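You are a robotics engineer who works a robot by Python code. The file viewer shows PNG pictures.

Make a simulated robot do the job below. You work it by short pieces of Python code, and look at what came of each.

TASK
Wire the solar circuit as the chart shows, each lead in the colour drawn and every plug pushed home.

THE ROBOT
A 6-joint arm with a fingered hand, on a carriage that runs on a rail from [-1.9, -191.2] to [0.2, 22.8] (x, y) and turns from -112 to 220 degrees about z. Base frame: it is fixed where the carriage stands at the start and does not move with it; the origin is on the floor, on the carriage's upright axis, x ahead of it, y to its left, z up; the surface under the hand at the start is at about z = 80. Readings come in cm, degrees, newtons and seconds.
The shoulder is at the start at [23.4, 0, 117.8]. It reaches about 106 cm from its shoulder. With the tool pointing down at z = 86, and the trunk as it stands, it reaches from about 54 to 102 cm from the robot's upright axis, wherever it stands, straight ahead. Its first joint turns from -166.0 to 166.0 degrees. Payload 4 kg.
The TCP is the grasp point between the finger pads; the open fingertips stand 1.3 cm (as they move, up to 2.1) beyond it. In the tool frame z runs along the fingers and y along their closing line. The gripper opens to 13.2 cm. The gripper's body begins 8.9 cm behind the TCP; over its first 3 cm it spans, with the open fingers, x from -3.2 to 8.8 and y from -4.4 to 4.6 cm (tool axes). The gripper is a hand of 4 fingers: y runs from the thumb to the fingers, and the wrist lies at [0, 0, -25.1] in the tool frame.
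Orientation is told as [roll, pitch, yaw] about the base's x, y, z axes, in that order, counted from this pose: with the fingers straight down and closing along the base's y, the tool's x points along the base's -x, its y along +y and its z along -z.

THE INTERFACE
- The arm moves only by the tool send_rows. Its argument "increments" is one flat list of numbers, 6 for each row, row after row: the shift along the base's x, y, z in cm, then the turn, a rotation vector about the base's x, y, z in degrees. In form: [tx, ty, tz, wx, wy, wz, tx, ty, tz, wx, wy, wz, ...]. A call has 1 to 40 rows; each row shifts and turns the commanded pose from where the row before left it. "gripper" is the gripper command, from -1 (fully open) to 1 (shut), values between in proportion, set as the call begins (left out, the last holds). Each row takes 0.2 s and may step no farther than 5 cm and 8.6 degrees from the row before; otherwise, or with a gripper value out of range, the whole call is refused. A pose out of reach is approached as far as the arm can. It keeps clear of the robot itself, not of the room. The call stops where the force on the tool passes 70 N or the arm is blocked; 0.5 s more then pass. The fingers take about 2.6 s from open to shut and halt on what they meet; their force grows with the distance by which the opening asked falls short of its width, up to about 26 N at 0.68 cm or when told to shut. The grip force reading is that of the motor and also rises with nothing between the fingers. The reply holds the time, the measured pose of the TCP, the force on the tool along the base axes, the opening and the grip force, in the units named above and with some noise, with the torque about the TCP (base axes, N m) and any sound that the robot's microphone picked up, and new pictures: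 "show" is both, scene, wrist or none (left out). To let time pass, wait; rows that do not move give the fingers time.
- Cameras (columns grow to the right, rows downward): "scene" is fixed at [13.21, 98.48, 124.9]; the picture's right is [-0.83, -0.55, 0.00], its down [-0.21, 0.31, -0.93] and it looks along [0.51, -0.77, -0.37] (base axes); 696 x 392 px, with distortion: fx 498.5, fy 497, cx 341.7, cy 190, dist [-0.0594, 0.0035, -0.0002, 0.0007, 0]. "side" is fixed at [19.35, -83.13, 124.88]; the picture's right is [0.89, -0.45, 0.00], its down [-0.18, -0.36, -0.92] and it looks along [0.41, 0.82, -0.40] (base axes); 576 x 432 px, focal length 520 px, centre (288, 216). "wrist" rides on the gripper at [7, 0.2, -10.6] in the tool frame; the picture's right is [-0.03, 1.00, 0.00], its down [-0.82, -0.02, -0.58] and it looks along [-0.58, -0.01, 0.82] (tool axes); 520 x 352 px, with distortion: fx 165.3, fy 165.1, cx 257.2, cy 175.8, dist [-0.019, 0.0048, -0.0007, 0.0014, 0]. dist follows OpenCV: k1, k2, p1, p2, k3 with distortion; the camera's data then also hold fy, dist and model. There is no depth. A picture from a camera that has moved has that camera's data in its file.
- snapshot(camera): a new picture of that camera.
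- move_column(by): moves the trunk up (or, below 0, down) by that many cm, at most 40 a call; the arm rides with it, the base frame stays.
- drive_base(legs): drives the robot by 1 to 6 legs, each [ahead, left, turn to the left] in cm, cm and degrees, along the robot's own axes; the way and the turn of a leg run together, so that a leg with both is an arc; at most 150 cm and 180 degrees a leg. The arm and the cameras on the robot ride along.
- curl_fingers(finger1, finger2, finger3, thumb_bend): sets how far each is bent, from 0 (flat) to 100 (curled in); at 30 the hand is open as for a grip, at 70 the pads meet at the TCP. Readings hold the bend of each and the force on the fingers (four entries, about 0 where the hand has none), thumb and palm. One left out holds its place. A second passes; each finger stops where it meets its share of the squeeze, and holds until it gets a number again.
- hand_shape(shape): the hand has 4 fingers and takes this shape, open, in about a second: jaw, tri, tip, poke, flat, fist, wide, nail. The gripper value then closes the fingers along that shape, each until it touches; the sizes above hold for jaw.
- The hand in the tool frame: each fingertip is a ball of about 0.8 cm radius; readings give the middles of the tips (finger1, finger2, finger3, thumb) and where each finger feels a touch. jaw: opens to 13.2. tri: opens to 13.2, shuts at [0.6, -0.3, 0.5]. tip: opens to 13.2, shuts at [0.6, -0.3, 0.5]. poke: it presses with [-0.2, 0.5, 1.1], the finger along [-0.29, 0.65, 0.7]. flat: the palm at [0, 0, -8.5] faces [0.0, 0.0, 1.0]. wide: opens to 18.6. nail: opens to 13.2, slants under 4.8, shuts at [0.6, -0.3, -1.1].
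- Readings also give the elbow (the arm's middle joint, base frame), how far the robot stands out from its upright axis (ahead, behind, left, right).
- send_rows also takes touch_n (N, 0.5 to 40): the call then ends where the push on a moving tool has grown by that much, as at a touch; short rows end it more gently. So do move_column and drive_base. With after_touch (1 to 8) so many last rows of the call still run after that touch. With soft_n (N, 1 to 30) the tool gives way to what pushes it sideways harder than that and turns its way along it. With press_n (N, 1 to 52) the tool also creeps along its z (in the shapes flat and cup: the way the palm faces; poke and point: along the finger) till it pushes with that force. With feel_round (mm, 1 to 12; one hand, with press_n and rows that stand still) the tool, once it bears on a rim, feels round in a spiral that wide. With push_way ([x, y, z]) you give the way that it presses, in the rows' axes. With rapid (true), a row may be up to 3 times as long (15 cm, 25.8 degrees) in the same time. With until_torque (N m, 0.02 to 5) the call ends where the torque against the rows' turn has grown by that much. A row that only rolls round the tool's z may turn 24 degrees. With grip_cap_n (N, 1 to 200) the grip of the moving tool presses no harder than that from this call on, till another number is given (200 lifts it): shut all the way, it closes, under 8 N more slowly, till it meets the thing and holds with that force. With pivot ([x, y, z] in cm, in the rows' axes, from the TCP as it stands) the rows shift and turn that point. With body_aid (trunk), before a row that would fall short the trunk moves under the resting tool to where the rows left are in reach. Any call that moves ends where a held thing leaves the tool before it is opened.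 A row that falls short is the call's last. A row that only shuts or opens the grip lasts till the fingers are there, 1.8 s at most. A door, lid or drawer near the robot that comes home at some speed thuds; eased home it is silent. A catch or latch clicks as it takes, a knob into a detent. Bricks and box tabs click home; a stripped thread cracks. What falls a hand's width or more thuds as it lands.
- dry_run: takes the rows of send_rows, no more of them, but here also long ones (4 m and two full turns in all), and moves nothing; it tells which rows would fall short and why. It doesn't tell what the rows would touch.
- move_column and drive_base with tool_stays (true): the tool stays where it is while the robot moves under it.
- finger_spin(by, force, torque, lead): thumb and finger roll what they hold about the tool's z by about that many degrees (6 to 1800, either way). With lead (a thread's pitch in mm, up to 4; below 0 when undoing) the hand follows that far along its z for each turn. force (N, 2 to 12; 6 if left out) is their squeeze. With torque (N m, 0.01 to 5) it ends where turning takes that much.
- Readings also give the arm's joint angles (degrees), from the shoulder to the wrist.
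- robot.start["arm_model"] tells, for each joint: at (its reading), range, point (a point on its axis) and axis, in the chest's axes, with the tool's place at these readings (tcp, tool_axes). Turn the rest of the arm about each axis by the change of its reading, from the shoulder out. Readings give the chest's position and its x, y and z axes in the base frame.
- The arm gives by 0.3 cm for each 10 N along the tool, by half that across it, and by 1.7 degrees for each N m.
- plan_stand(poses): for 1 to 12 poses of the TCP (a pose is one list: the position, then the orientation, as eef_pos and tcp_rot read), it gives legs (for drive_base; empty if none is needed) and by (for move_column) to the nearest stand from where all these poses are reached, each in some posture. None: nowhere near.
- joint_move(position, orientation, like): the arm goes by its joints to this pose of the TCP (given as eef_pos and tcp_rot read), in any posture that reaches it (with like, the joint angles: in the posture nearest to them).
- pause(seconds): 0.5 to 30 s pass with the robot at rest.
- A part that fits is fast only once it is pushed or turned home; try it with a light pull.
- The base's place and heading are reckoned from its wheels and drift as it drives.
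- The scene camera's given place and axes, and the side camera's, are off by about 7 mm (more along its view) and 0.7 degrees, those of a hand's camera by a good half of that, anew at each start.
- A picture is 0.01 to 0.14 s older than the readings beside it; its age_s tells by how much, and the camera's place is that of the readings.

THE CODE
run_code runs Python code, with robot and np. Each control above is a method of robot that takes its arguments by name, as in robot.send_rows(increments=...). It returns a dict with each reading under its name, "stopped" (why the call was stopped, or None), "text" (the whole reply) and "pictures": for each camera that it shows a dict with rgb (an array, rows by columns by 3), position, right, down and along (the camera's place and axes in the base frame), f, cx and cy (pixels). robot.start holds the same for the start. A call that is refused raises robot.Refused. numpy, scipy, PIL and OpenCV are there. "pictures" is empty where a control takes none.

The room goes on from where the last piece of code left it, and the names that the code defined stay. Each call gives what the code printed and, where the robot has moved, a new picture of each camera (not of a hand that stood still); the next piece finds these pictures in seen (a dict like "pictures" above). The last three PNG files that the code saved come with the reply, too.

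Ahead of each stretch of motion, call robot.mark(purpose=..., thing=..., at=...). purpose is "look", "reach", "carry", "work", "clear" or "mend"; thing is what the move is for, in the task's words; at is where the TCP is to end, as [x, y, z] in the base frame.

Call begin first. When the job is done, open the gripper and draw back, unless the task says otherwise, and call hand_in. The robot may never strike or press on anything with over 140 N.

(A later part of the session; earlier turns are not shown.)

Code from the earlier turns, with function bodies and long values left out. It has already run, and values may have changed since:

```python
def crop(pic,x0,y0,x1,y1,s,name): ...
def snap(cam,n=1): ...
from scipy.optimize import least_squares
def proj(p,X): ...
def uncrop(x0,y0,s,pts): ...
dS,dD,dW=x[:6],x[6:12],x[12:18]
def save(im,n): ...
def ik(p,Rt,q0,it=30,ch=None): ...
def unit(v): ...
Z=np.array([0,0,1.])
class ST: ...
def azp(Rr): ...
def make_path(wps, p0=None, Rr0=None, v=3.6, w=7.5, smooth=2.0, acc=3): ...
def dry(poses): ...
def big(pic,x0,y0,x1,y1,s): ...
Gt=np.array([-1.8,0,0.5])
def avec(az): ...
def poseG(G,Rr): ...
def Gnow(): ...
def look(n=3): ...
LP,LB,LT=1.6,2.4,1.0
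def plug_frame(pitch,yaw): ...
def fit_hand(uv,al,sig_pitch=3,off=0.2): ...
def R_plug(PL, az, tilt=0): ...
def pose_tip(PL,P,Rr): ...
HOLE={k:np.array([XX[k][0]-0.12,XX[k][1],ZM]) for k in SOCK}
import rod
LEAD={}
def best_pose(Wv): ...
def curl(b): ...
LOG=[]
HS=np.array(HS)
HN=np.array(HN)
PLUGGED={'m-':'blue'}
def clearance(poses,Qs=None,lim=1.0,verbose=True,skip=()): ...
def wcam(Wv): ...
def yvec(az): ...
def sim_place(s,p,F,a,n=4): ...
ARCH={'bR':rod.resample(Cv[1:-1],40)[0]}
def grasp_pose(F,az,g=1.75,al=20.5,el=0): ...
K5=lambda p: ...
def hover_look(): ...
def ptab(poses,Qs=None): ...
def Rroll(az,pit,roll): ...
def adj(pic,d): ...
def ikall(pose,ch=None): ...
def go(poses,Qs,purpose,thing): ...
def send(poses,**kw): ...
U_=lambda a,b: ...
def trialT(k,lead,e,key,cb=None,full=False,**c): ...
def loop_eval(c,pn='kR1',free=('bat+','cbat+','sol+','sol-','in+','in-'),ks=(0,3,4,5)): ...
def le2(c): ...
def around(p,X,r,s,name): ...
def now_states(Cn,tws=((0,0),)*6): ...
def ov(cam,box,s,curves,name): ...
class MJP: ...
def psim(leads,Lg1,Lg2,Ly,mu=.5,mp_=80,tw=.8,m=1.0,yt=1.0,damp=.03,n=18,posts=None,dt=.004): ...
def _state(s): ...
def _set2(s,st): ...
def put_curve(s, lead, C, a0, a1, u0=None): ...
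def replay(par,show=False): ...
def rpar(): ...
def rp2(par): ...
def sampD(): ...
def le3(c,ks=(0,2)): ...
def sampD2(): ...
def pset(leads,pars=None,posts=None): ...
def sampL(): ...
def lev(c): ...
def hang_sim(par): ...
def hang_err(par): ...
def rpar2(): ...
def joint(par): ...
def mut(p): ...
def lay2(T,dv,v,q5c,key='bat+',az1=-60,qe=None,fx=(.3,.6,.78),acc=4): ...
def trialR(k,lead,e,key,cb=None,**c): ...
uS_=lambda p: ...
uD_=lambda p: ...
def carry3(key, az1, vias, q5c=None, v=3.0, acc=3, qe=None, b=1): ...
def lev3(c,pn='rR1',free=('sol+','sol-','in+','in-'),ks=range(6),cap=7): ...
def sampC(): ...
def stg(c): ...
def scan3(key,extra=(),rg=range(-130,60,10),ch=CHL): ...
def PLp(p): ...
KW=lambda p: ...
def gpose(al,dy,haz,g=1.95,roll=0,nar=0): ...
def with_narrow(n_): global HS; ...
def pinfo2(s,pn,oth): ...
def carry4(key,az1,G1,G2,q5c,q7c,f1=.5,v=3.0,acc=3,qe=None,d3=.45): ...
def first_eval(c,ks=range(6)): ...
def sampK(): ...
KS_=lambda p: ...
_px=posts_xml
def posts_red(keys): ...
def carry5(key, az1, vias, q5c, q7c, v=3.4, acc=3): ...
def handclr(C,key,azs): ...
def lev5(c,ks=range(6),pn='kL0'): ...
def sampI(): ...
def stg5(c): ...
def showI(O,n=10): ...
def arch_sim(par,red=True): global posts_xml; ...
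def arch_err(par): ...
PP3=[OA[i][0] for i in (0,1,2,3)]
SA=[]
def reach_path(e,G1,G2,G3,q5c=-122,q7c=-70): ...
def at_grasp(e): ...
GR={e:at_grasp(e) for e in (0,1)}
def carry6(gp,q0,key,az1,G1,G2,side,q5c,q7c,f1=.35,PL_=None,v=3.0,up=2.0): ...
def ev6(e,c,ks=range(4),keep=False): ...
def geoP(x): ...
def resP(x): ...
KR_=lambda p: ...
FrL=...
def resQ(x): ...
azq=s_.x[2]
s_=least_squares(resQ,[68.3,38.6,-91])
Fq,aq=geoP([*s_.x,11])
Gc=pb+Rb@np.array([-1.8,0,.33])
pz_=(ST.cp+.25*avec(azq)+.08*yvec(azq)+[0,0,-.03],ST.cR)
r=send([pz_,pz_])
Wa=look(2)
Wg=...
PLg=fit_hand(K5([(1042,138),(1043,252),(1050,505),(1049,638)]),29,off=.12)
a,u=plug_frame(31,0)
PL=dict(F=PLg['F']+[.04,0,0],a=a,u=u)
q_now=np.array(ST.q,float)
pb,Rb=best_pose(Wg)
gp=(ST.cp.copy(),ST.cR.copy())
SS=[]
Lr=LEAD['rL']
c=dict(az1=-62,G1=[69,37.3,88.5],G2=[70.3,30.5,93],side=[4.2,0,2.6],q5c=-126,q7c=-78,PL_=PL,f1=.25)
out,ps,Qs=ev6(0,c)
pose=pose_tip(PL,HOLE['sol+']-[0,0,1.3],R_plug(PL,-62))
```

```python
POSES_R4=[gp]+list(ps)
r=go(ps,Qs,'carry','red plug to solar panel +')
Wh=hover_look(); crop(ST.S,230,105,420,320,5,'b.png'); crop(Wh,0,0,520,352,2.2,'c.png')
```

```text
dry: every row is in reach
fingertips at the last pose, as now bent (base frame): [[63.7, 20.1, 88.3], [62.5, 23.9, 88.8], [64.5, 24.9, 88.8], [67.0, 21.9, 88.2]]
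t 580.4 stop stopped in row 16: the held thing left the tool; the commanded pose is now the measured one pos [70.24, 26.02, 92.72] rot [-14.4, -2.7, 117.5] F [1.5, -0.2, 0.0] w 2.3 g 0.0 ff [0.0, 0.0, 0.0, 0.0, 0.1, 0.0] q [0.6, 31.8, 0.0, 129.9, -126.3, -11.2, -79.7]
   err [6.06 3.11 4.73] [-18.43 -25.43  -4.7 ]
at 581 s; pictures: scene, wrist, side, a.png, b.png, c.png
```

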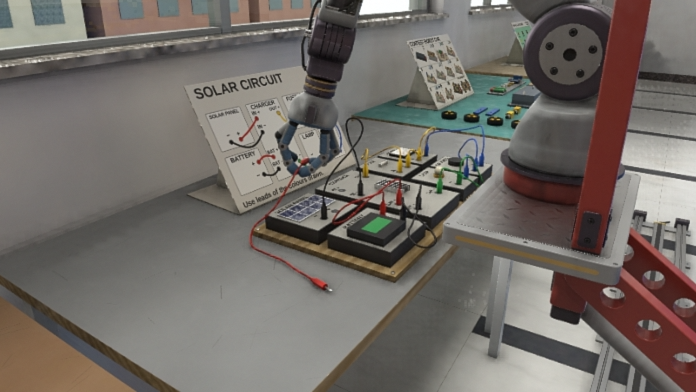

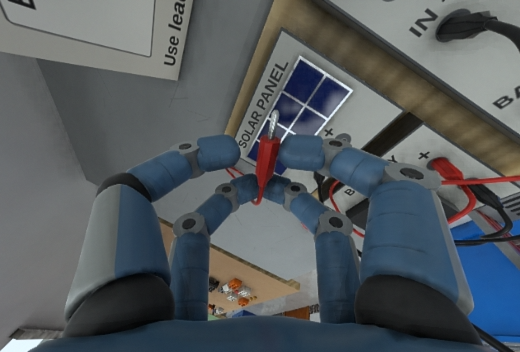

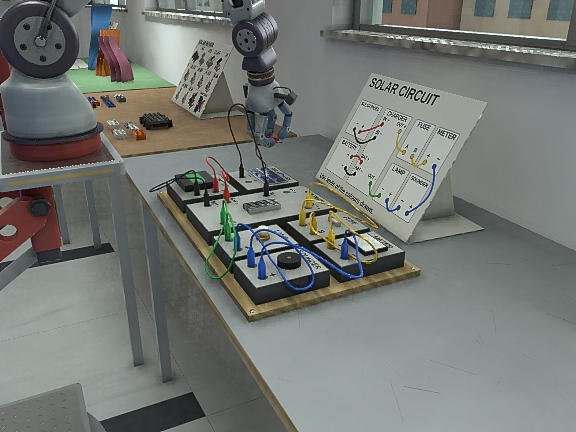

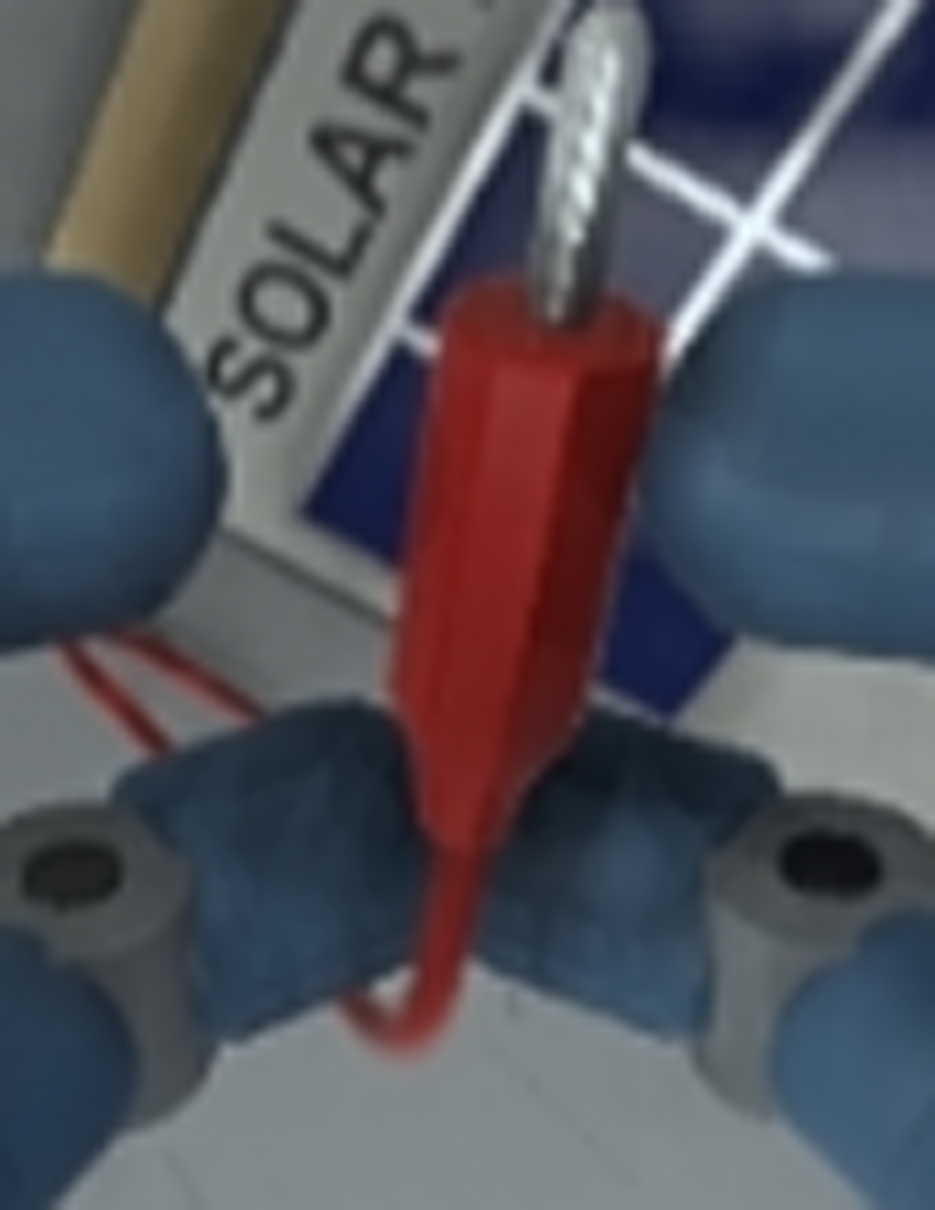

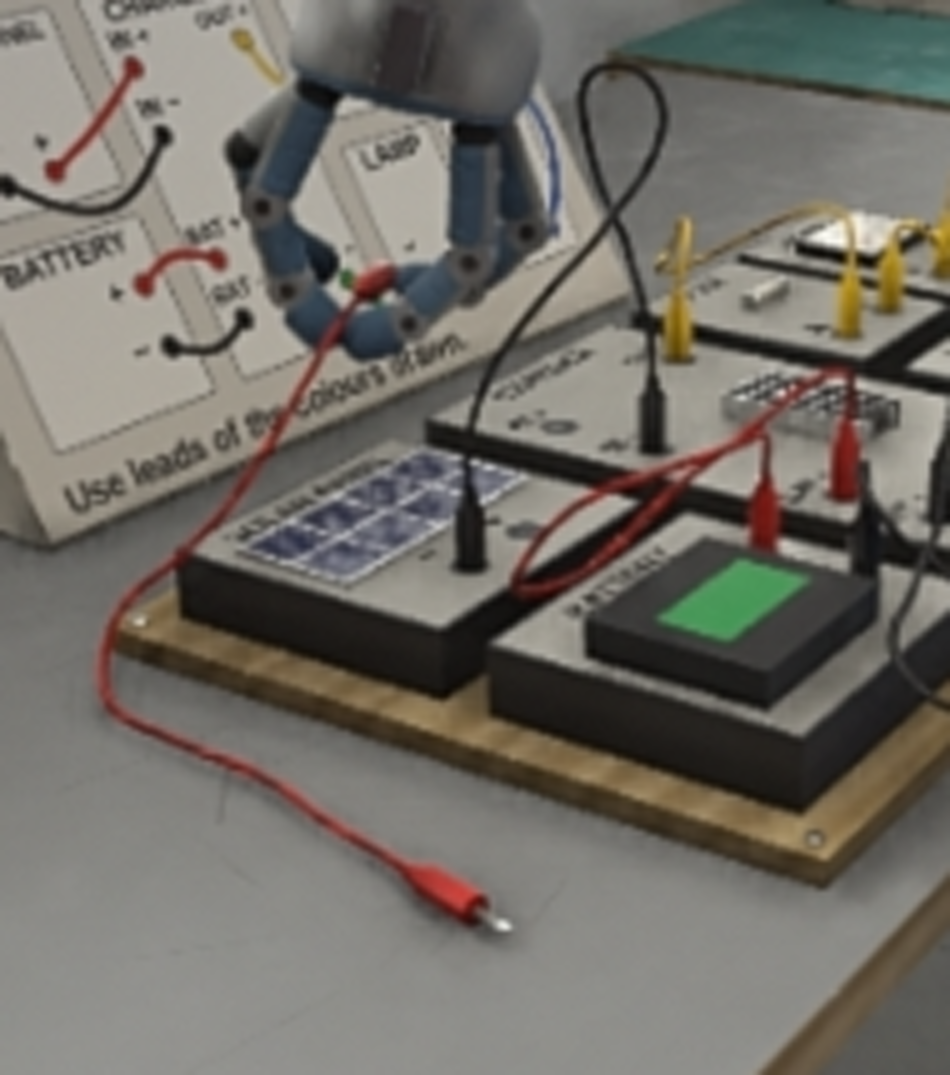

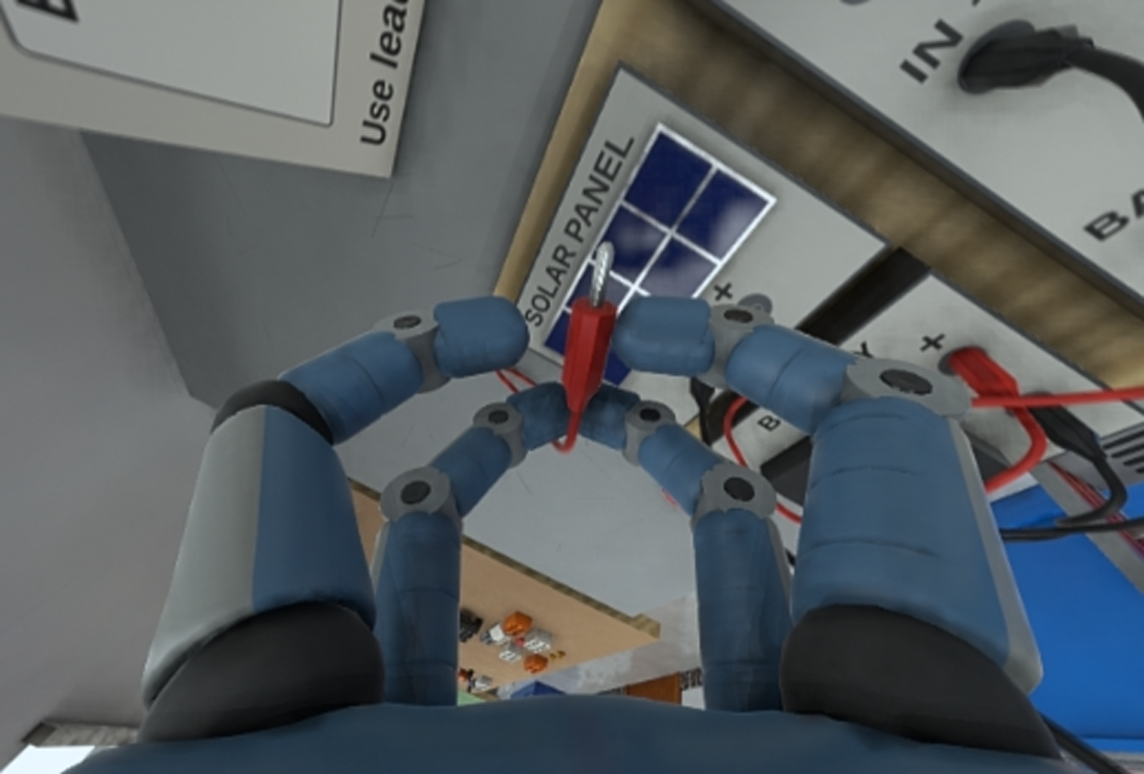

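```python
import inspect
names=[k for k,v in globals().items() if callable(v) and getattr(v,'__module__',None) in (None,'__main__',__name__) and not k.startswith('_')]
Wv=look(); ST.cp,ST.cR=best_pose(Wv)
print(ST.p,Gnow(),azp(ST.R),ST.tips)
crop(Wv,120,40,400,320,4,'a.png')
ST.D=adj(snap('side',2),dD); ST.S=adj(snap('scene',2),dS)
print(proj(ST.D,Gnow()),proj(ST.S,Gnow()))
print(Gt)
```

```text
[70.24 26.02 92.72] [69.51 27.69 92.32] (np.float64(-63.19295183707238), np.float64(92.87749427124004)) [[ 1.79  1.7  -1.34]
 [-1.8   0.52  0.18]
 [-1.74 -0.61  0.17]
 [ 1.87 -2.   -1.12]]
[[265.6  140.91]] [[297.3  171.74]]
[-1.8  0.   0.5]
at 581 s; pictures: a.png
```

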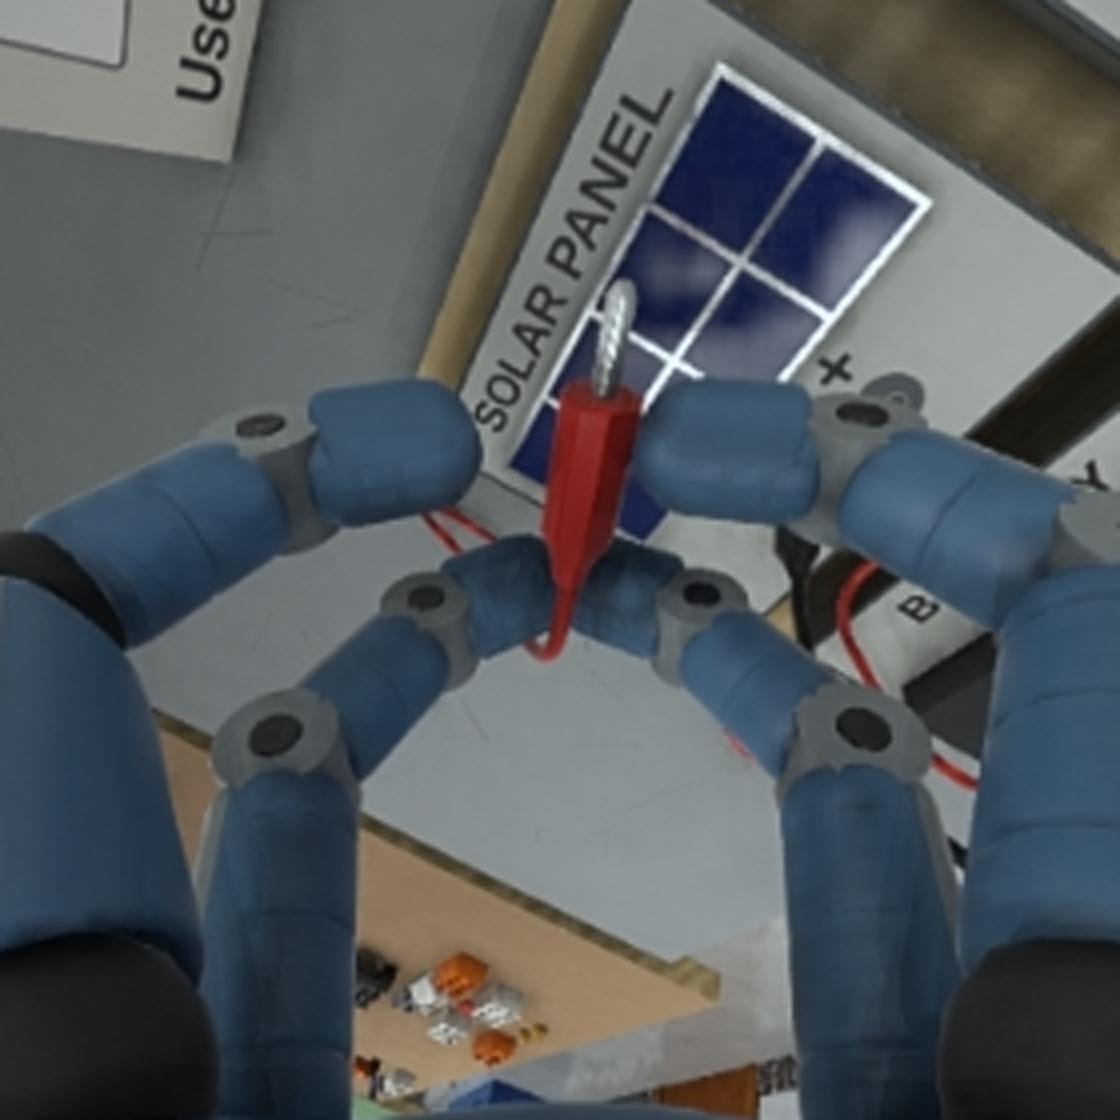

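```python
ST.D=adj(snap('side',4),dD); ST.S=adj(snap('scene',4),dS)
oD=around(ST.D,Gnow()+[0,0,-1],50,11,'a.png'); oS=around(ST.S,Gnow()+[0,0,-1],50,11,'b.png'); print(oD,oS)
crop(ST.S,150,80,520,330,3,'c.png')
print(LP,LB,LT, LOG[-1]['bend'] if 'bend' in LOG[-1] else LOG[-1].keys())
print(LOG[-1]['text'])
```

```text
(215, 107) (247, 139)
1.6 2.4 1.0 [70.0, 72.0, 72.0, 52.0]
time: 580.4
eef_pos: [70.24, 26.02, 92.72]
tcp_rot: [-14.4, -2.7, 117.5]
contact_force: [1.5, -0.2, 0.0]
torque: [0.06, 0.0, 0.0]
width: 2.3
grip_force: 0.0
shape: fingers
bend: [70.0, 72.0, 72.0, 52.0]
finger forces: [0.0, 0.0, 0.0, 0.0, 0.1, 0.0]
fingertips: [[1.79, 1.7, -1.34], [-1.8, 0.52, 0.18], [-1.74, -0.61, 0.17], [1.87, -2.0, -1.12]]
joint angles: [0.6, 31.8, 0.0, 129.9, -126.3, -11.2, -79.7]
elbow: [49.33, 22.43, 151.54]
joints allow a turn about the tool's z of: [250.0, -90.0]
trunk travel left (down, up): [-49.1, 13.7]
robot x, y, heading: [0.5, 22.32, 0.3]
stands out: [76.6, 30.0, 24.8, 236.7]
chest position: [23.84, 22.44, 117.5]
chest axes: [[1.0, 0.0053, -0.0006], [-0.0053, 1.0, 0.0004], [0.0006, -0.0004, 1.0]]
stopped in row 16: the held thing left the tool; the commanded pose is now the measured one
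at 581 s; pictures: a.png, b.png, c.png
```

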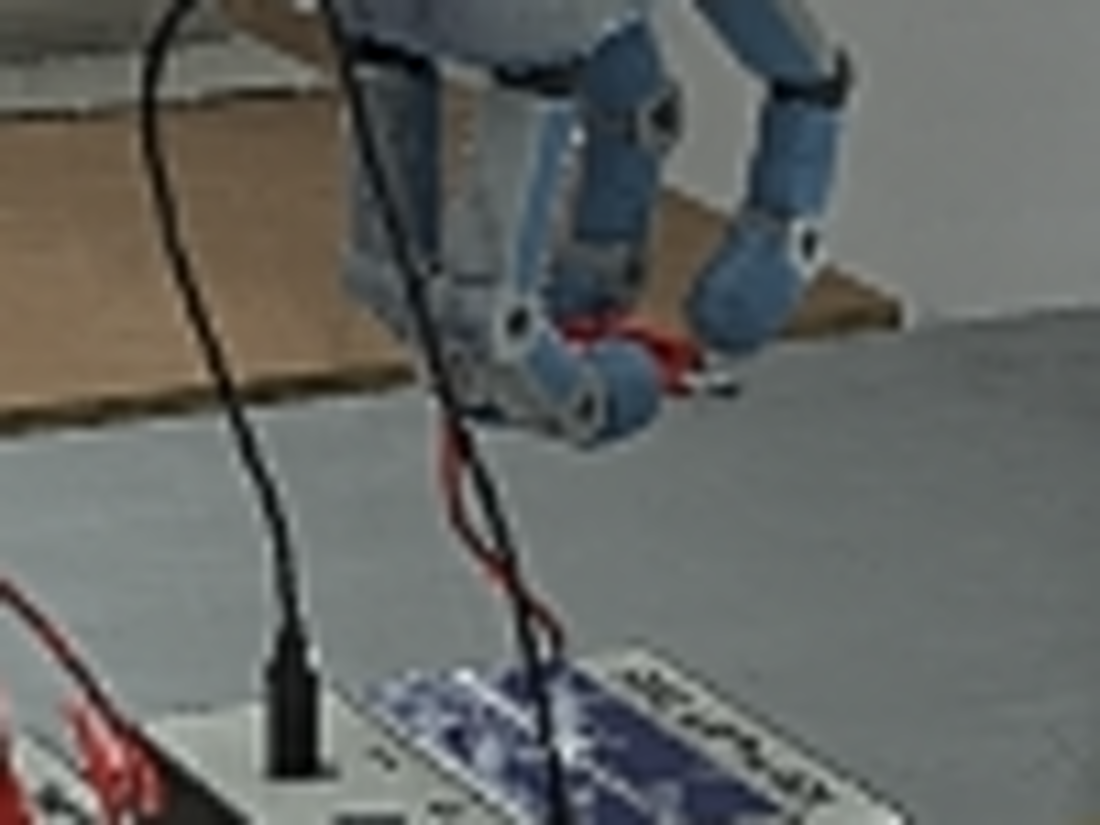

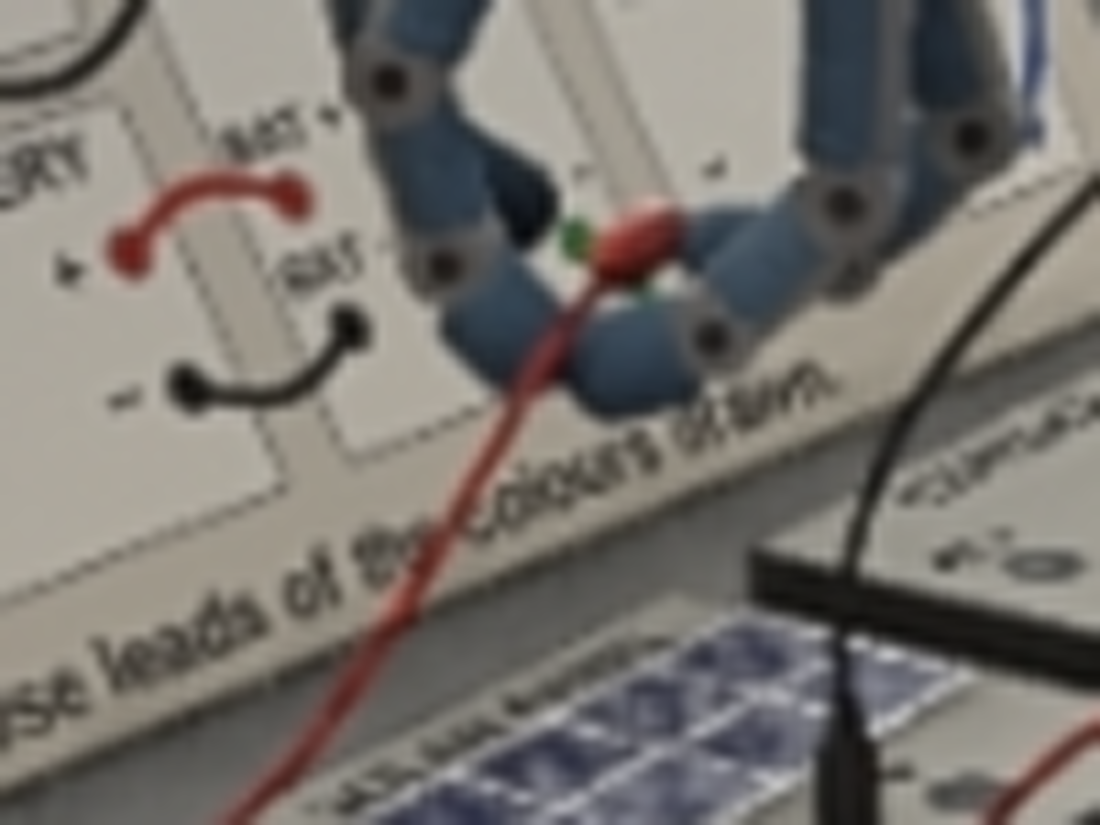

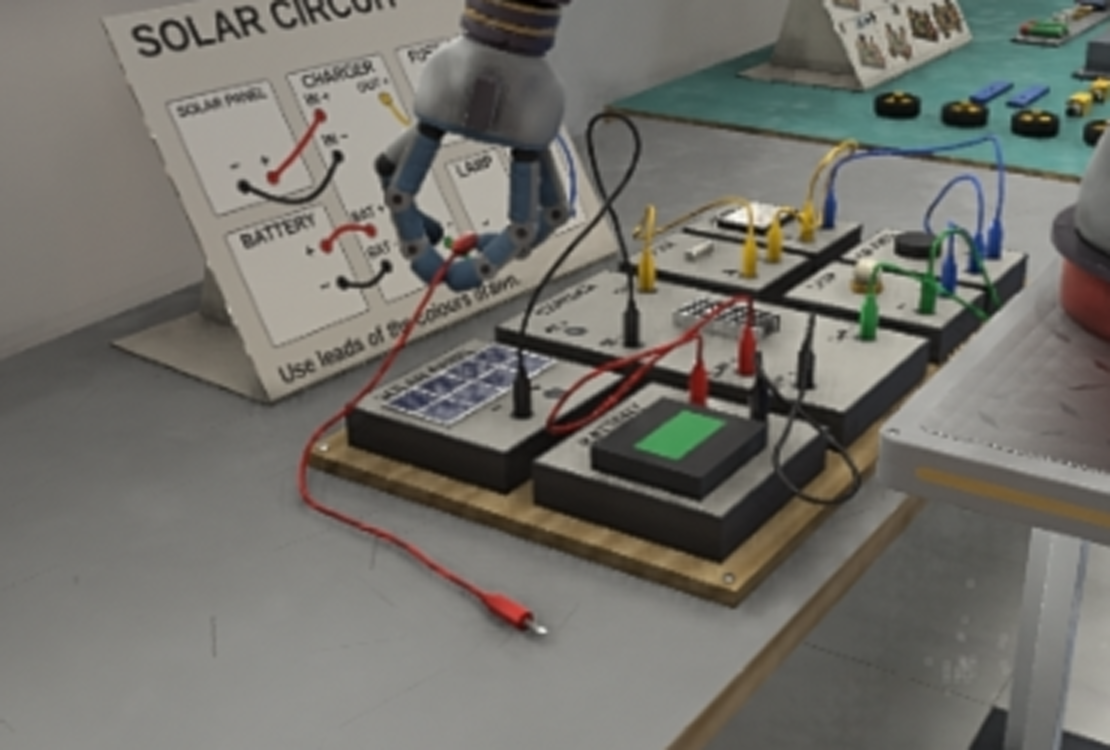

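```python
wc=wcam(Wv)
UW=lambda p: uncrop(120,40,4,p); UD=lambda p: uncrop(215,107,11,p); US=lambda p: uncrop(247,139,11,p)
def res(x):
    a=avec(x[3])*np.cos(np.radians(x[4]))+Z*np.sin(np.radians(x[4])); F_=x[:3]
    P=np.array([F_+LP*a,F_,F_-LB*a,F_-(LB+LT)*a])
    e=[(proj(wc,P)-UW([[622,285],[600,415],[578,530],[565,592]]))/np.array([[1,1],[1,3],[1,4],[1,2]]),
       (proj(ST.D,P[:2])-UD([[738,388],[685,362]]))/1.5,(proj(ST.S,P[2:])-US([[630,252],[597,287]]))/1.5]
    return np.concatenate([k.ravel() for k in e])
s=least_squares(res,[70,24.5,93.5,-70,0]); print(s.x,s.fun)
x=s.x; a=avec(x[3])*np.cos(np.radians(x[4]))+Z*np.sin(np.radians(x[4]))
print('tool F',ST.cR.T@(x[:3]-ST.cp),'a',ST.cR.T@a)
print(ST.cR, HOLE['sol+'],HOLE['sol-'],HOLE['in+'],HOLE['in-'])
for az in (-50,-65,-80,-95):
    hp=grasp_pose(np.array([68.8,24,85.0]),az,g=1.95,al=24); print(az,[np.round(q) for q in ikall(hp)]); clearance([hp],lim=2)
```

```text
[ 70.67  23.42  93.46 -70.66  -5.18] [ 0.02  0.43  0.28 -0.98 -0.43  0.7   0.67 -0.4   0.74 -0.07  0.66  0.26 -1.31  0.3  -0.38 -1.04]
tool F [ 2.56  0.5  -0.96] a [0.99 0.15 0.01]
[[ 0.46 -0.86  0.2 ]
 [-0.89 -0.44  0.15]
 [-0.04 -0.25 -0.97]] [63.35 24.55 84.18] [63.39 28.19 84.18] [68.55 14.65 84.18] [63.47 14.4  84.18]
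-50 [array([ -35.,   60.,  131., -100.,   67.,  -78.]), array([-35.,  60., 131.,  80., -67., 102.])]
close: [(('dist', 'box1'), (0.25, 0)), (('tip', 'box1'), (0.32, 0)), (('mid', 'box1'), (0.99, 0)), (('prox', 'plug sol-'), (1.1, 0)), (('mid', 'plug sol-'), (1.21, 0))]
-65 [array([-35.,  60., 121., -81.,  66., -89.]), array([-35.,  60., 121.,  99., -66.,  91.])]
close: [(('mid', 'plug sol-'), (-0.53, 0)), (('prox', 'plug sol-'), (-0.48, 0)), (('dist', 'box1'), (0.25, 0)), (('tip', 'box1'), (0.32, 0)), (('mid', 'box1'), (0.99, 0)), (('dist', 'plug sol-'), (1.28, 0))]
-80 [array([-32.,  62., 111., -65.,  69., -98.]), array([-32.,  62., 111., 115., -69.,  82.])]
close: [(('mid', 'plug sol-'), (-0.62, 0)), (('prox', 'plug sol-'), (-0.25, 0)), (('dist', 'box1'), (0.25, 0)), (('tip', 'box1'), (0.32, 0)), (('dist', 'plug sol-'), (0.81, 0)), (('mid', 'box1'), (0.99, 0)), (('idle', 'plug sol-'), (1.45, 0))]
-95 [array([ -29.,   64.,  100.,  -52.,   75., -103.]), array([-29.,  64., 100., 128., -75.,  77.])]
close: [(('dist', 'box1'), (0.25, 0)), (('tip', 'box1'), (0.32, 0)), (('mid', 'plug sol-'), (0.97, 0)), (('mid', 'box1'), (0.99, 0)), (('dist', 'plug sol-'), (1.16, 0)), (('idle', 'plug sol-'), (1.39, 0)), (('prox', 'plug sol-'), (1.48, 0))]
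at 581 s; pictures: none, as the robot has not moved
```

```python
PLh=dict(F=ST.cR.T@(x[:3]-ST.cp),a=ST.cR.T@a)
print('roll sign check',np.degrees(np.arcsin(Rroll(-90,107,-9)[2,1])),np.degrees(np.arcsin(ST.cR[2,1])))
Rs_=Rroll(-91,107,-8); Rm_=Rroll(-84,99,-12)
e=poseG([69.6,28.3,85.75],Rs_); m=poseG([69.6,28.1,88.0],Rm_)
ps=make_path([m,e],v=1.0,w=4,acc=3)
q=ST.q.copy(); Qs=[q]
for p in ps: q=ik(*p,q,ch=ST.chest)[0]; Qs.append(q)
Qs=np.array(Qs); ptab(ps,Qs); clearance(ps,Qs,lim=2)
for k,d in (('tip',LP),('F',0),('taper',-3.4)): print(k,e[0]+e[1]@(PLh['F']+d*PLh['a']))
print(HS[:,:4].round(2)[:60],HN[:60])
dry(ps);
```

```text
roll sign check 9.0 -14.416067467270302
0 [69.39 27.75 92.21] [-64.  93.] roll -13 [   0.   32.  129. -132.  -12.  -74.]
1 [69.4  27.78 91.89] [-66.  94.] roll -12 [  -0.   33.  128. -140.  -13.  -63.]
2 [69.42 27.83 91.4 ] [-68.  95.] roll -9 [  -0.   34.  126. -150.  -16.  -51.]
3 [69.44 27.88 90.91] [-71.  96.] roll -6 [  -1.   35.  124. -156.  -19.  -42.]
4 [69.46 27.92 90.42] [-73.  97.] roll -3 [  -1.   37.  122. -160.  -22.  -35.]
5 [69.49 27.96 89.92] [-75.  97.] roll 0 [  -1.   38.  120. -163.  -25.  -30.]
6 [69.51 28.   89.41] [-78.  98.] roll 3 [  -1.   39.  118. -164.  -28.  -26.]
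7 [69.54 28.05 88.88] [-80.  99.] roll 5 [  -0.   41.  116. -164.  -30.  -23.]
8 [69.56 28.09 88.33] [-82. 100.] roll 7 [   0.   42.  115. -163.  -32.  -22.]
9 [69.58 28.14 87.73] [-84. 101.] roll 8 [   1.   43.  114. -161.  -33.  -22.]
10 [69.59 28.2  87.1 ] [-87. 103.] roll 9 [   2.   44.  114. -158.  -33.  -24.]
11 [69.6  28.25 86.43] [-89. 105.] roll 9 [   3.   45.  115. -153.  -32.  -27.]
12 [69.6  28.28 85.98] [-90. 106.] roll 8 [   4.   46.  115. -149.  -32.  -30.]
13 [69.6  28.3  85.75] [-91. 107.] roll 8 [   4.   46.  115. -147.  -32.  -32.]
close: [(('dist', 'box1'), (0.58, 13)), (('tip', 'box1'), (0.6, 13)), (('idle', 'box1'), (0.99, 13)), (('dist', 'plug sol-'), (1.82, 13)), (('mid', 'plug sol-'), (2.0, 13))]
tip [68.71 22.21 85.5 ]
F [69.04 23.71 85.94]
taper [69.74 26.9  86.87]
[[ -1.8    1.8    0.5    0.8 ]
 [ -1.8    2.25   0.3    0.95]
 [ -1.8    2.68  -0.32   0.95]
 [ -1.8    3.1   -0.95   0.95]
 [ -1.8    3.1   -1.4    0.9 ]
 [ -1.8    3.47  -2.37   0.9 ]
 [ -1.8    3.83  -3.33   0.9 ]
 [ -1.8    4.2   -4.3    0.9 ]
 [ -1.8    4.2   -4.3    1.  ]
 [ -1.8    3.9   -5.77   1.  ]
 [ -1.8    3.6   -7.23   1.  ]
 [ -1.8    3.3   -8.7    1.  ]
 [  1.8    1.85  -1.15   0.92]
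 [  1.8    2.78  -1.38   0.92]
 [  1.8    3.7   -1.6    0.92]
 [  1.8    3.7   -1.6    0.95]
 [  1.8    4.2   -2.5    0.95]
 [  1.8    4.7   -3.4    0.95]
 [  1.8    5.2   -4.3    0.95]
 [  1.8    5.2   -4.3    1.1 ]
 [  1.8    4.57  -5.77   1.1 ]
 [  1.8    3.93  -7.23   1.1 ]
 [  1.8    3.3   -8.7    1.1 ]
 [ -1.8   -1.8    0.5    0.8 ]
 [ -1.8   -2.25   0.3    0.95]
 [ -1.8   -2.68  -0.32   0.95]
 [ -1.8   -3.1   -0.95   0.95]
 [ -1.8   -3.1   -1.4    0.9 ]
 [ -1.8   -3.47  -2.37   0.9 ]
 [ -1.8   -3.83  -3.33   0.9 ]
 [ -1.8   -4.2   -4.3    0.9 ]
 [ -1.8   -4.2   -4.3    1.  ]
 [ -1.8   -3.9   -5.77   1.  ]
 [ -1.8   -3.6   -7.23   1.  ]
 [ -1.8   -3.3   -8.7    1.  ]
 [  1.8   -1.85  -1.15   0.92]
 [  1.8   -2.78  -1.38   0.92]
 [  1.8   -3.7   -1.6    0.92]
 [  1.8   -3.7   -1.6    0.95]
 [  1.8   -4.2   -2.5    0.95]
 [  1.8   -4.7   -3.4    0.95]
 [  1.8   -5.2   -4.3    0.95]
 [  1.8   -5.2   -4.3    1.1 ]
 [  1.8   -4.57  -5.77   1.1 ]
 [  1.8   -3.93  -7.23   1.1 ]
 [  1.8   -3.3   -8.7    1.1 ]
 [ -1.9   -3.2  -10.2    1.4 ]
 [ -1.9   -1.1  -10.2    1.4 ]
 [ -1.9    1.1  -10.2    1.4 ]
 [ -1.9    3.2  -10.2    1.4 ]
 [  0.    -3.2  -10.2    1.4 ]
 [  0.    -1.1  -10.2    1.4 ]
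 [  0.     1.1  -10.2    1.4 ]
 [  0.     3.2  -10.2    1.4 ]
 [  1.9   -3.2  -10.2    1.4 ]
 [  1.9   -1.1  -10.2    1.4 ]
 [  1.9    1.1  -10.2    1.4 ]
 [  1.9    3.2  -10.2    1.4 ]
 [  0.     0.   -12.5    3.3 ]
 [ -4.3    0.   -11.2    1.  ]] ['tip' 'dist' 'dist' 'dist' 'mid' 'mid' 'mid' 'mid' 'prox' 'prox' 'prox' 'prox' 'idle' 'idle' 'idle' 'idle' 'idle' 'idle' 'idle' 'idle' 'idle' 'idle' 'idle'
 'tip' 'dist' 'dist' 'dist' 'mid' 'mid' 'mid' 'mid' 'prox' 'prox' 'prox' 'prox' 'idle' 'idle' 'idle' 'idle' 'idle' 'idle' 'idle' 'idle' 'idle' 'idle' 'idle'
 'palm' 'palm' 'palm' 'palm' 'palm' 'palm' 'palm' 'palm' 'palm' 'palm' 'palm' 'palm' 'palm' 'pod']
dry: every row is in reach
fingertips at the last pose, as now bent (base frame): [[67.8, 24.5, 86.7], [69.1, 28.3, 86.2], [70.2, 28.3, 86.0], [71.5, 24.4, 85.9]]
at 581 s; pictures: scene, wrist, side
```

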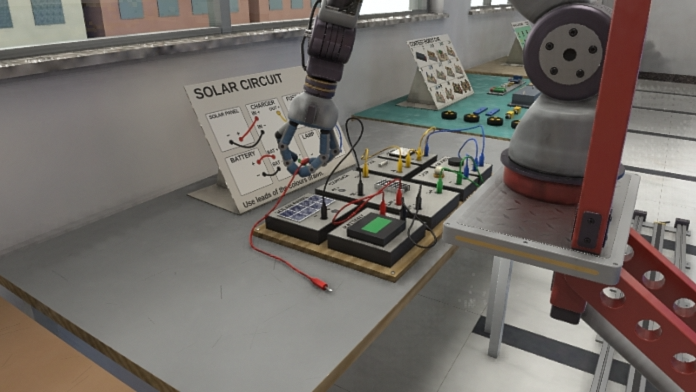

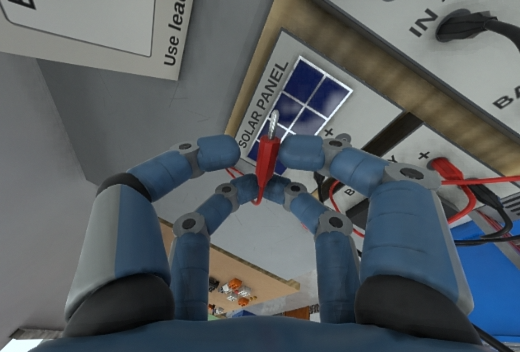

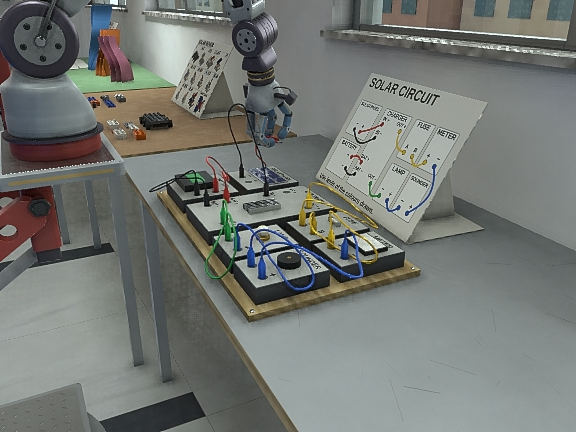

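```python
Rs_=Rroll(-91,107,8); Rm_=Rroll(-84,99,12)
e=poseG([69.75,28.3,85.65],Rs_); m=poseG([69.7,28.1,88.0],Rm_)
ps=make_path([m,e],v=1.0,w=4,acc=3)
q=ST.q.copy(); Qs=[q]
for p in ps: q=ik(*p,q,ch=ST.chest)[0]; Qs.append(q)
Qs=np.array(Qs); ptab(ps,Qs); clearance(ps,Qs,lim=2)
for k,d in (('tip',LP),('F',0),('taper',-3.4)): print(k,e[0]+e[1]@(PLh['F']+d*PLh['a']))
print(rod.BOXES[1]); print(ARCH['a'][::2].round(1) if hasattr(ARCH['a'],'shape') else ARCH['a'])
```

```text
0 [69.4  27.76 92.09] [-64.  93.] roll -14 [   0.   32.  130. -125.  -11.  -80.]
1 [69.44 27.82 91.54] [-67.  94.] roll -14 [   0.   33.  130. -121.  -11.  -81.]
2 [69.49 27.9  90.72] [-71.  95.] roll -14 [   1.   34.  130. -116.  -11.  -82.]
3 [69.55 27.97 89.89] [-75.  97.] roll -13 [   1.   35.  130. -111.  -11.  -84.]
4 [69.6  28.04 89.06] [-79.  98.] roll -13 [   1.   37.  129. -107.  -11.  -85.]
5 [69.65 28.11 88.22] [-82. 100.] roll -12 [   2.   38.  129. -104.  -12.  -85.]
6 [69.69 28.17 87.37] [-85. 102.] roll -11 [   2.   40.  128. -102.  -14.  -85.]
7 [69.72 28.24 86.51] [-88. 105.] roll -9 [   3.   41.  128. -101.  -16.  -84.]
8 [69.74 28.28 85.94] [-90. 106.] roll -9 [   4.   43.  127. -100.  -17.  -83.]
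9 [69.75 28.3  85.65] [-91. 107.] roll -8 [   4.   43.  127. -100.  -18.  -83.]
close: [(('dist', 'box1'), (0.48, 9)), (('tip', 'box1'), (0.5, 9)), (('idle', 'box1'), (0.89, 9)), (('mid', 'plug sol-'), (1.19, 9)), (('prox', 'plug sol-'), (1.45, 9)), (('dist', 'plug sol-'), (1.56, 7))]
tip [68.96 22.2  85.19]
F [69.16 23.71 85.7 ]
taper [69.57 26.91 86.77]
((np.float64(60.96), np.float64(73.55999999999999)), (np.float64(19.24), np.float64(33.24)), (81, 84.1))
[[ 63.4  28.2  87.6]
 [ 63.   28.3  89.5]
 [ 62.4  28.2  91.5]
 [ 61.6  27.8  93.5]
 [ 60.6  26.6  95.3]
 [ 59.6  25.1  97.1]
 [ 58.8  23.6  98.7]
 [ 58.4  22.5 100.3]
 [ 58.3  21.8 101.9]
 [ 59.6  21.9 102.6]
 [ 60.8  22.  102.7]
 [ 61.8  22.1 102. ]
 [ 62.3  21.5 100.5]
 [ 62.5  20.6  98.7]
 [ 62.5  19.1  96.2]
 [ 62.8  17.4  93.9]
 [ 63.1  15.7  91.6]
 [ 63.4  14.8  88.9]]
at 581 s; pictures: none, as the robot has not moved
```

```python
e=poseG([69.75,28.3,85.75],Rs_)
ps=make_path([m,e],v=0.9,w=3.5,acc=3)
robot.mark(purpose='mend',thing='red plug that slipped in the hand: lay it on the solar panel',at=[float(v) for v in e[0]])
r=send(ps,touch_n=4.0)
Wv=look(); crop(Wv,170,70,350,250,6,'a.png')
ST.D=adj(snap('side',3),dD); ST.S=adj(snap('scene',3),dS)
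oD=around(ST.D,Gnow()+[0,0,0],50,11,'b.png'); oS=around(ST.S,Gnow()+[0,0,0],60,9,'c.png'); print(oD,oS,Gnow())
```

```text
t 584.4 stop None pos [69.79, 26.61, 85.54] rot [-8.1, -16.9, 91.2] F [0.6, -0.5, -0.3] w 2.3 g 0.0 ff [0.1, 0.0, 0.0, 0.1, 0.1, 0.0] q [4.6, 43.2, 0.0, 126.3, -101.2, -17.9, -81.4]
   err [ 0.07  0.18 -0.16] [ 0.06  0.25 -0.16]
(215, 129) (234, 159) [69.82 28.48 85.59]
at 586 s; pictures: scene, wrist, side, a.png, b.png, c.png
```

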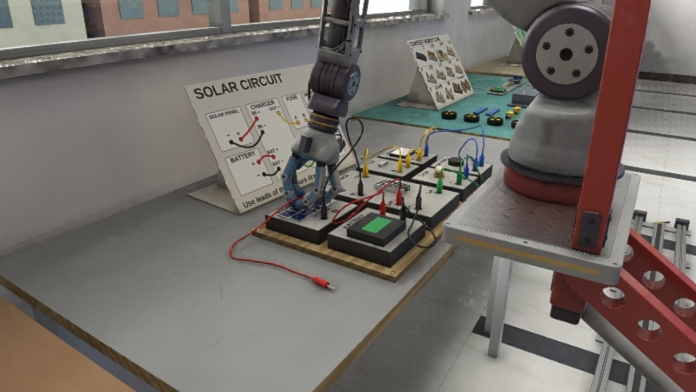

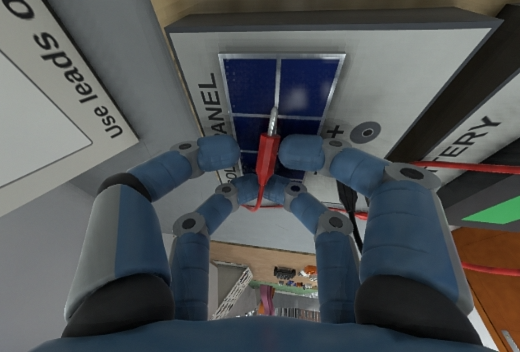

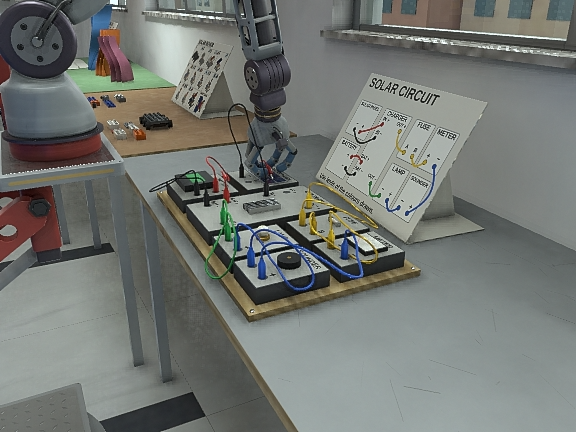

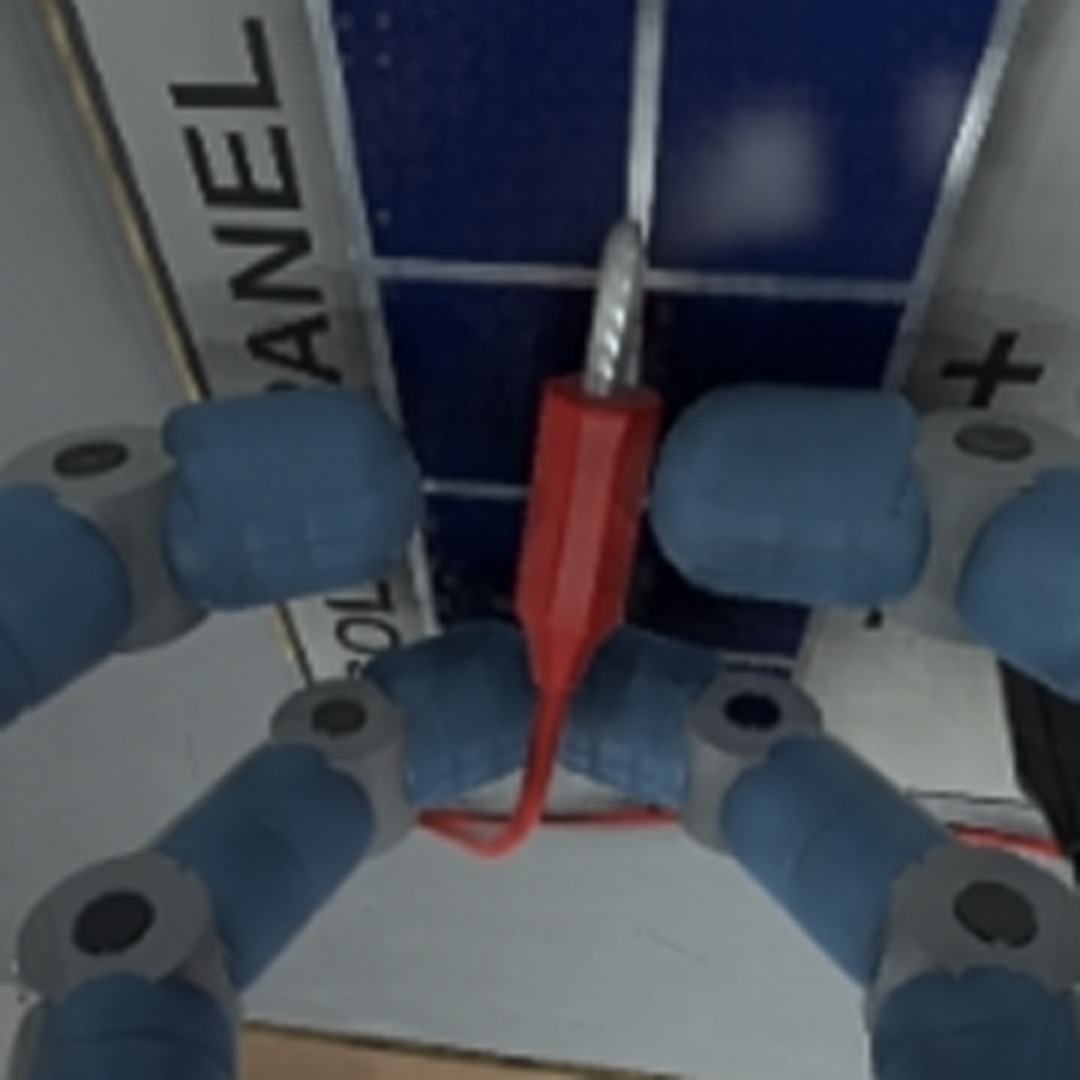

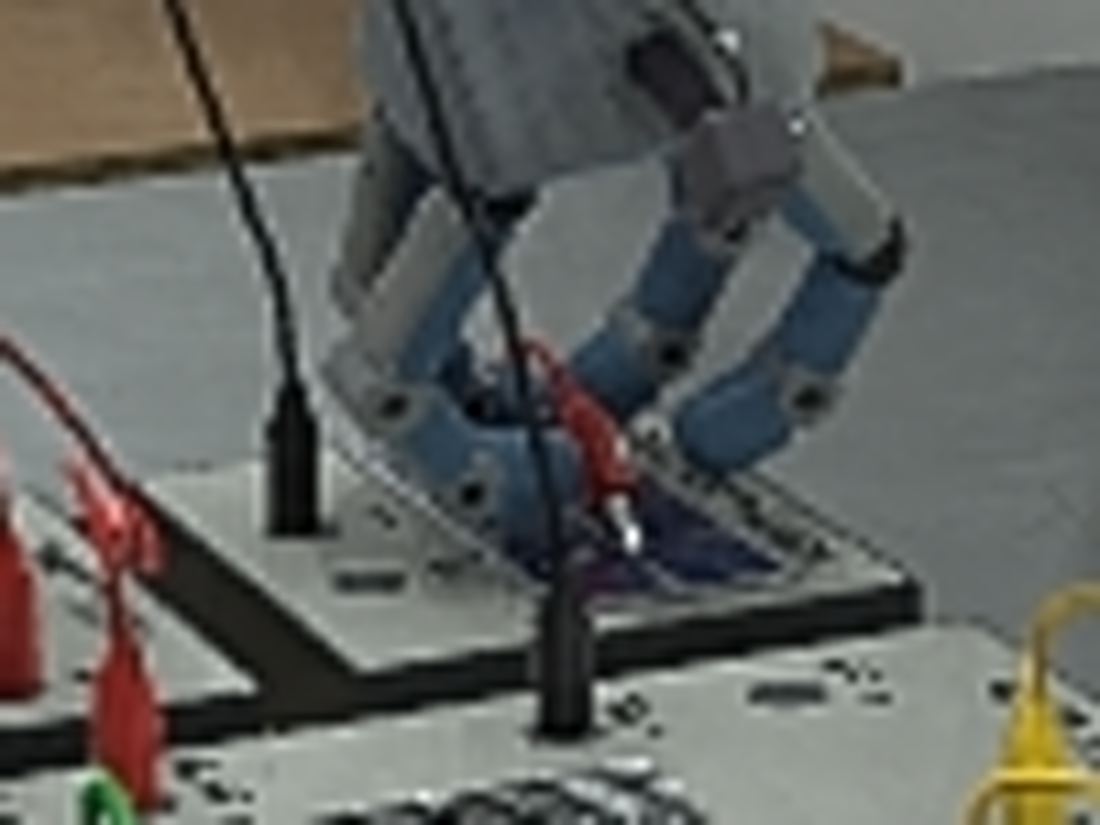

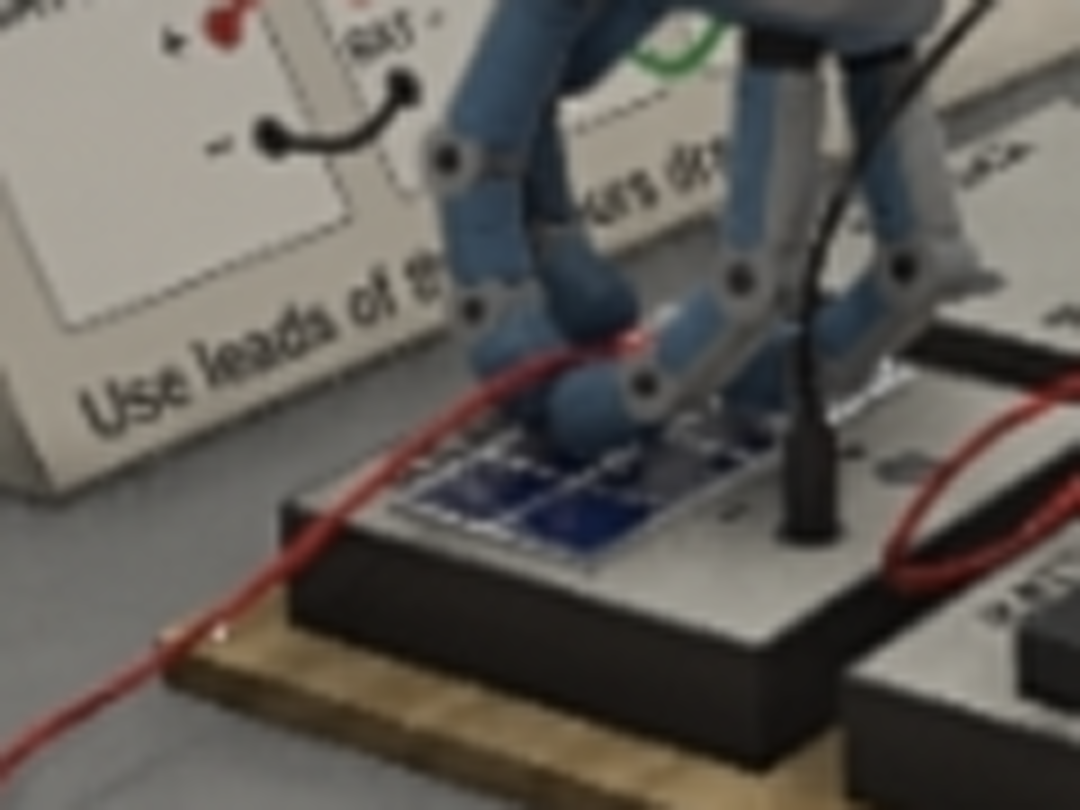

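```python
robot.mark(purpose='mend',thing='red plug: let it settle on the solar panel',at=[float(v) for v in ST.cp])
curl(64)
Wv=look(); crop(Wv,170,70,350,250,6,'a.png')
ST.D=adj(snap('side',3),dD); ST.S=adj(snap('scene',3),dS)
oD=around(ST.D,Gnow()+[0,0,0],50,11,'b.png'); oS=around(ST.S,Gnow()+[0,0,0],60,9,'c.png'); print(oD,oS,Gnow())
```

```text
curl 64 bend [70.0, 63.0, 64.0, 51.0] ff [0.1, 3.0, 0.1, 0.1, 0.0, 0.1] F [0.04, 0.11, 0.77] [[1.79, 1.7, -1.34], [-1.78, 1.96, 0.53], [-1.79, -1.68, 0.43], [1.87, -2.0, -1.12]] [None, [-1.45, 1.77, 1.38], None, None] None
(215, 128) (235, 158) [69.73 28.32 85.81]
at 587 s; pictures: scene, wrist, side, a.png, b.png, c.png
```

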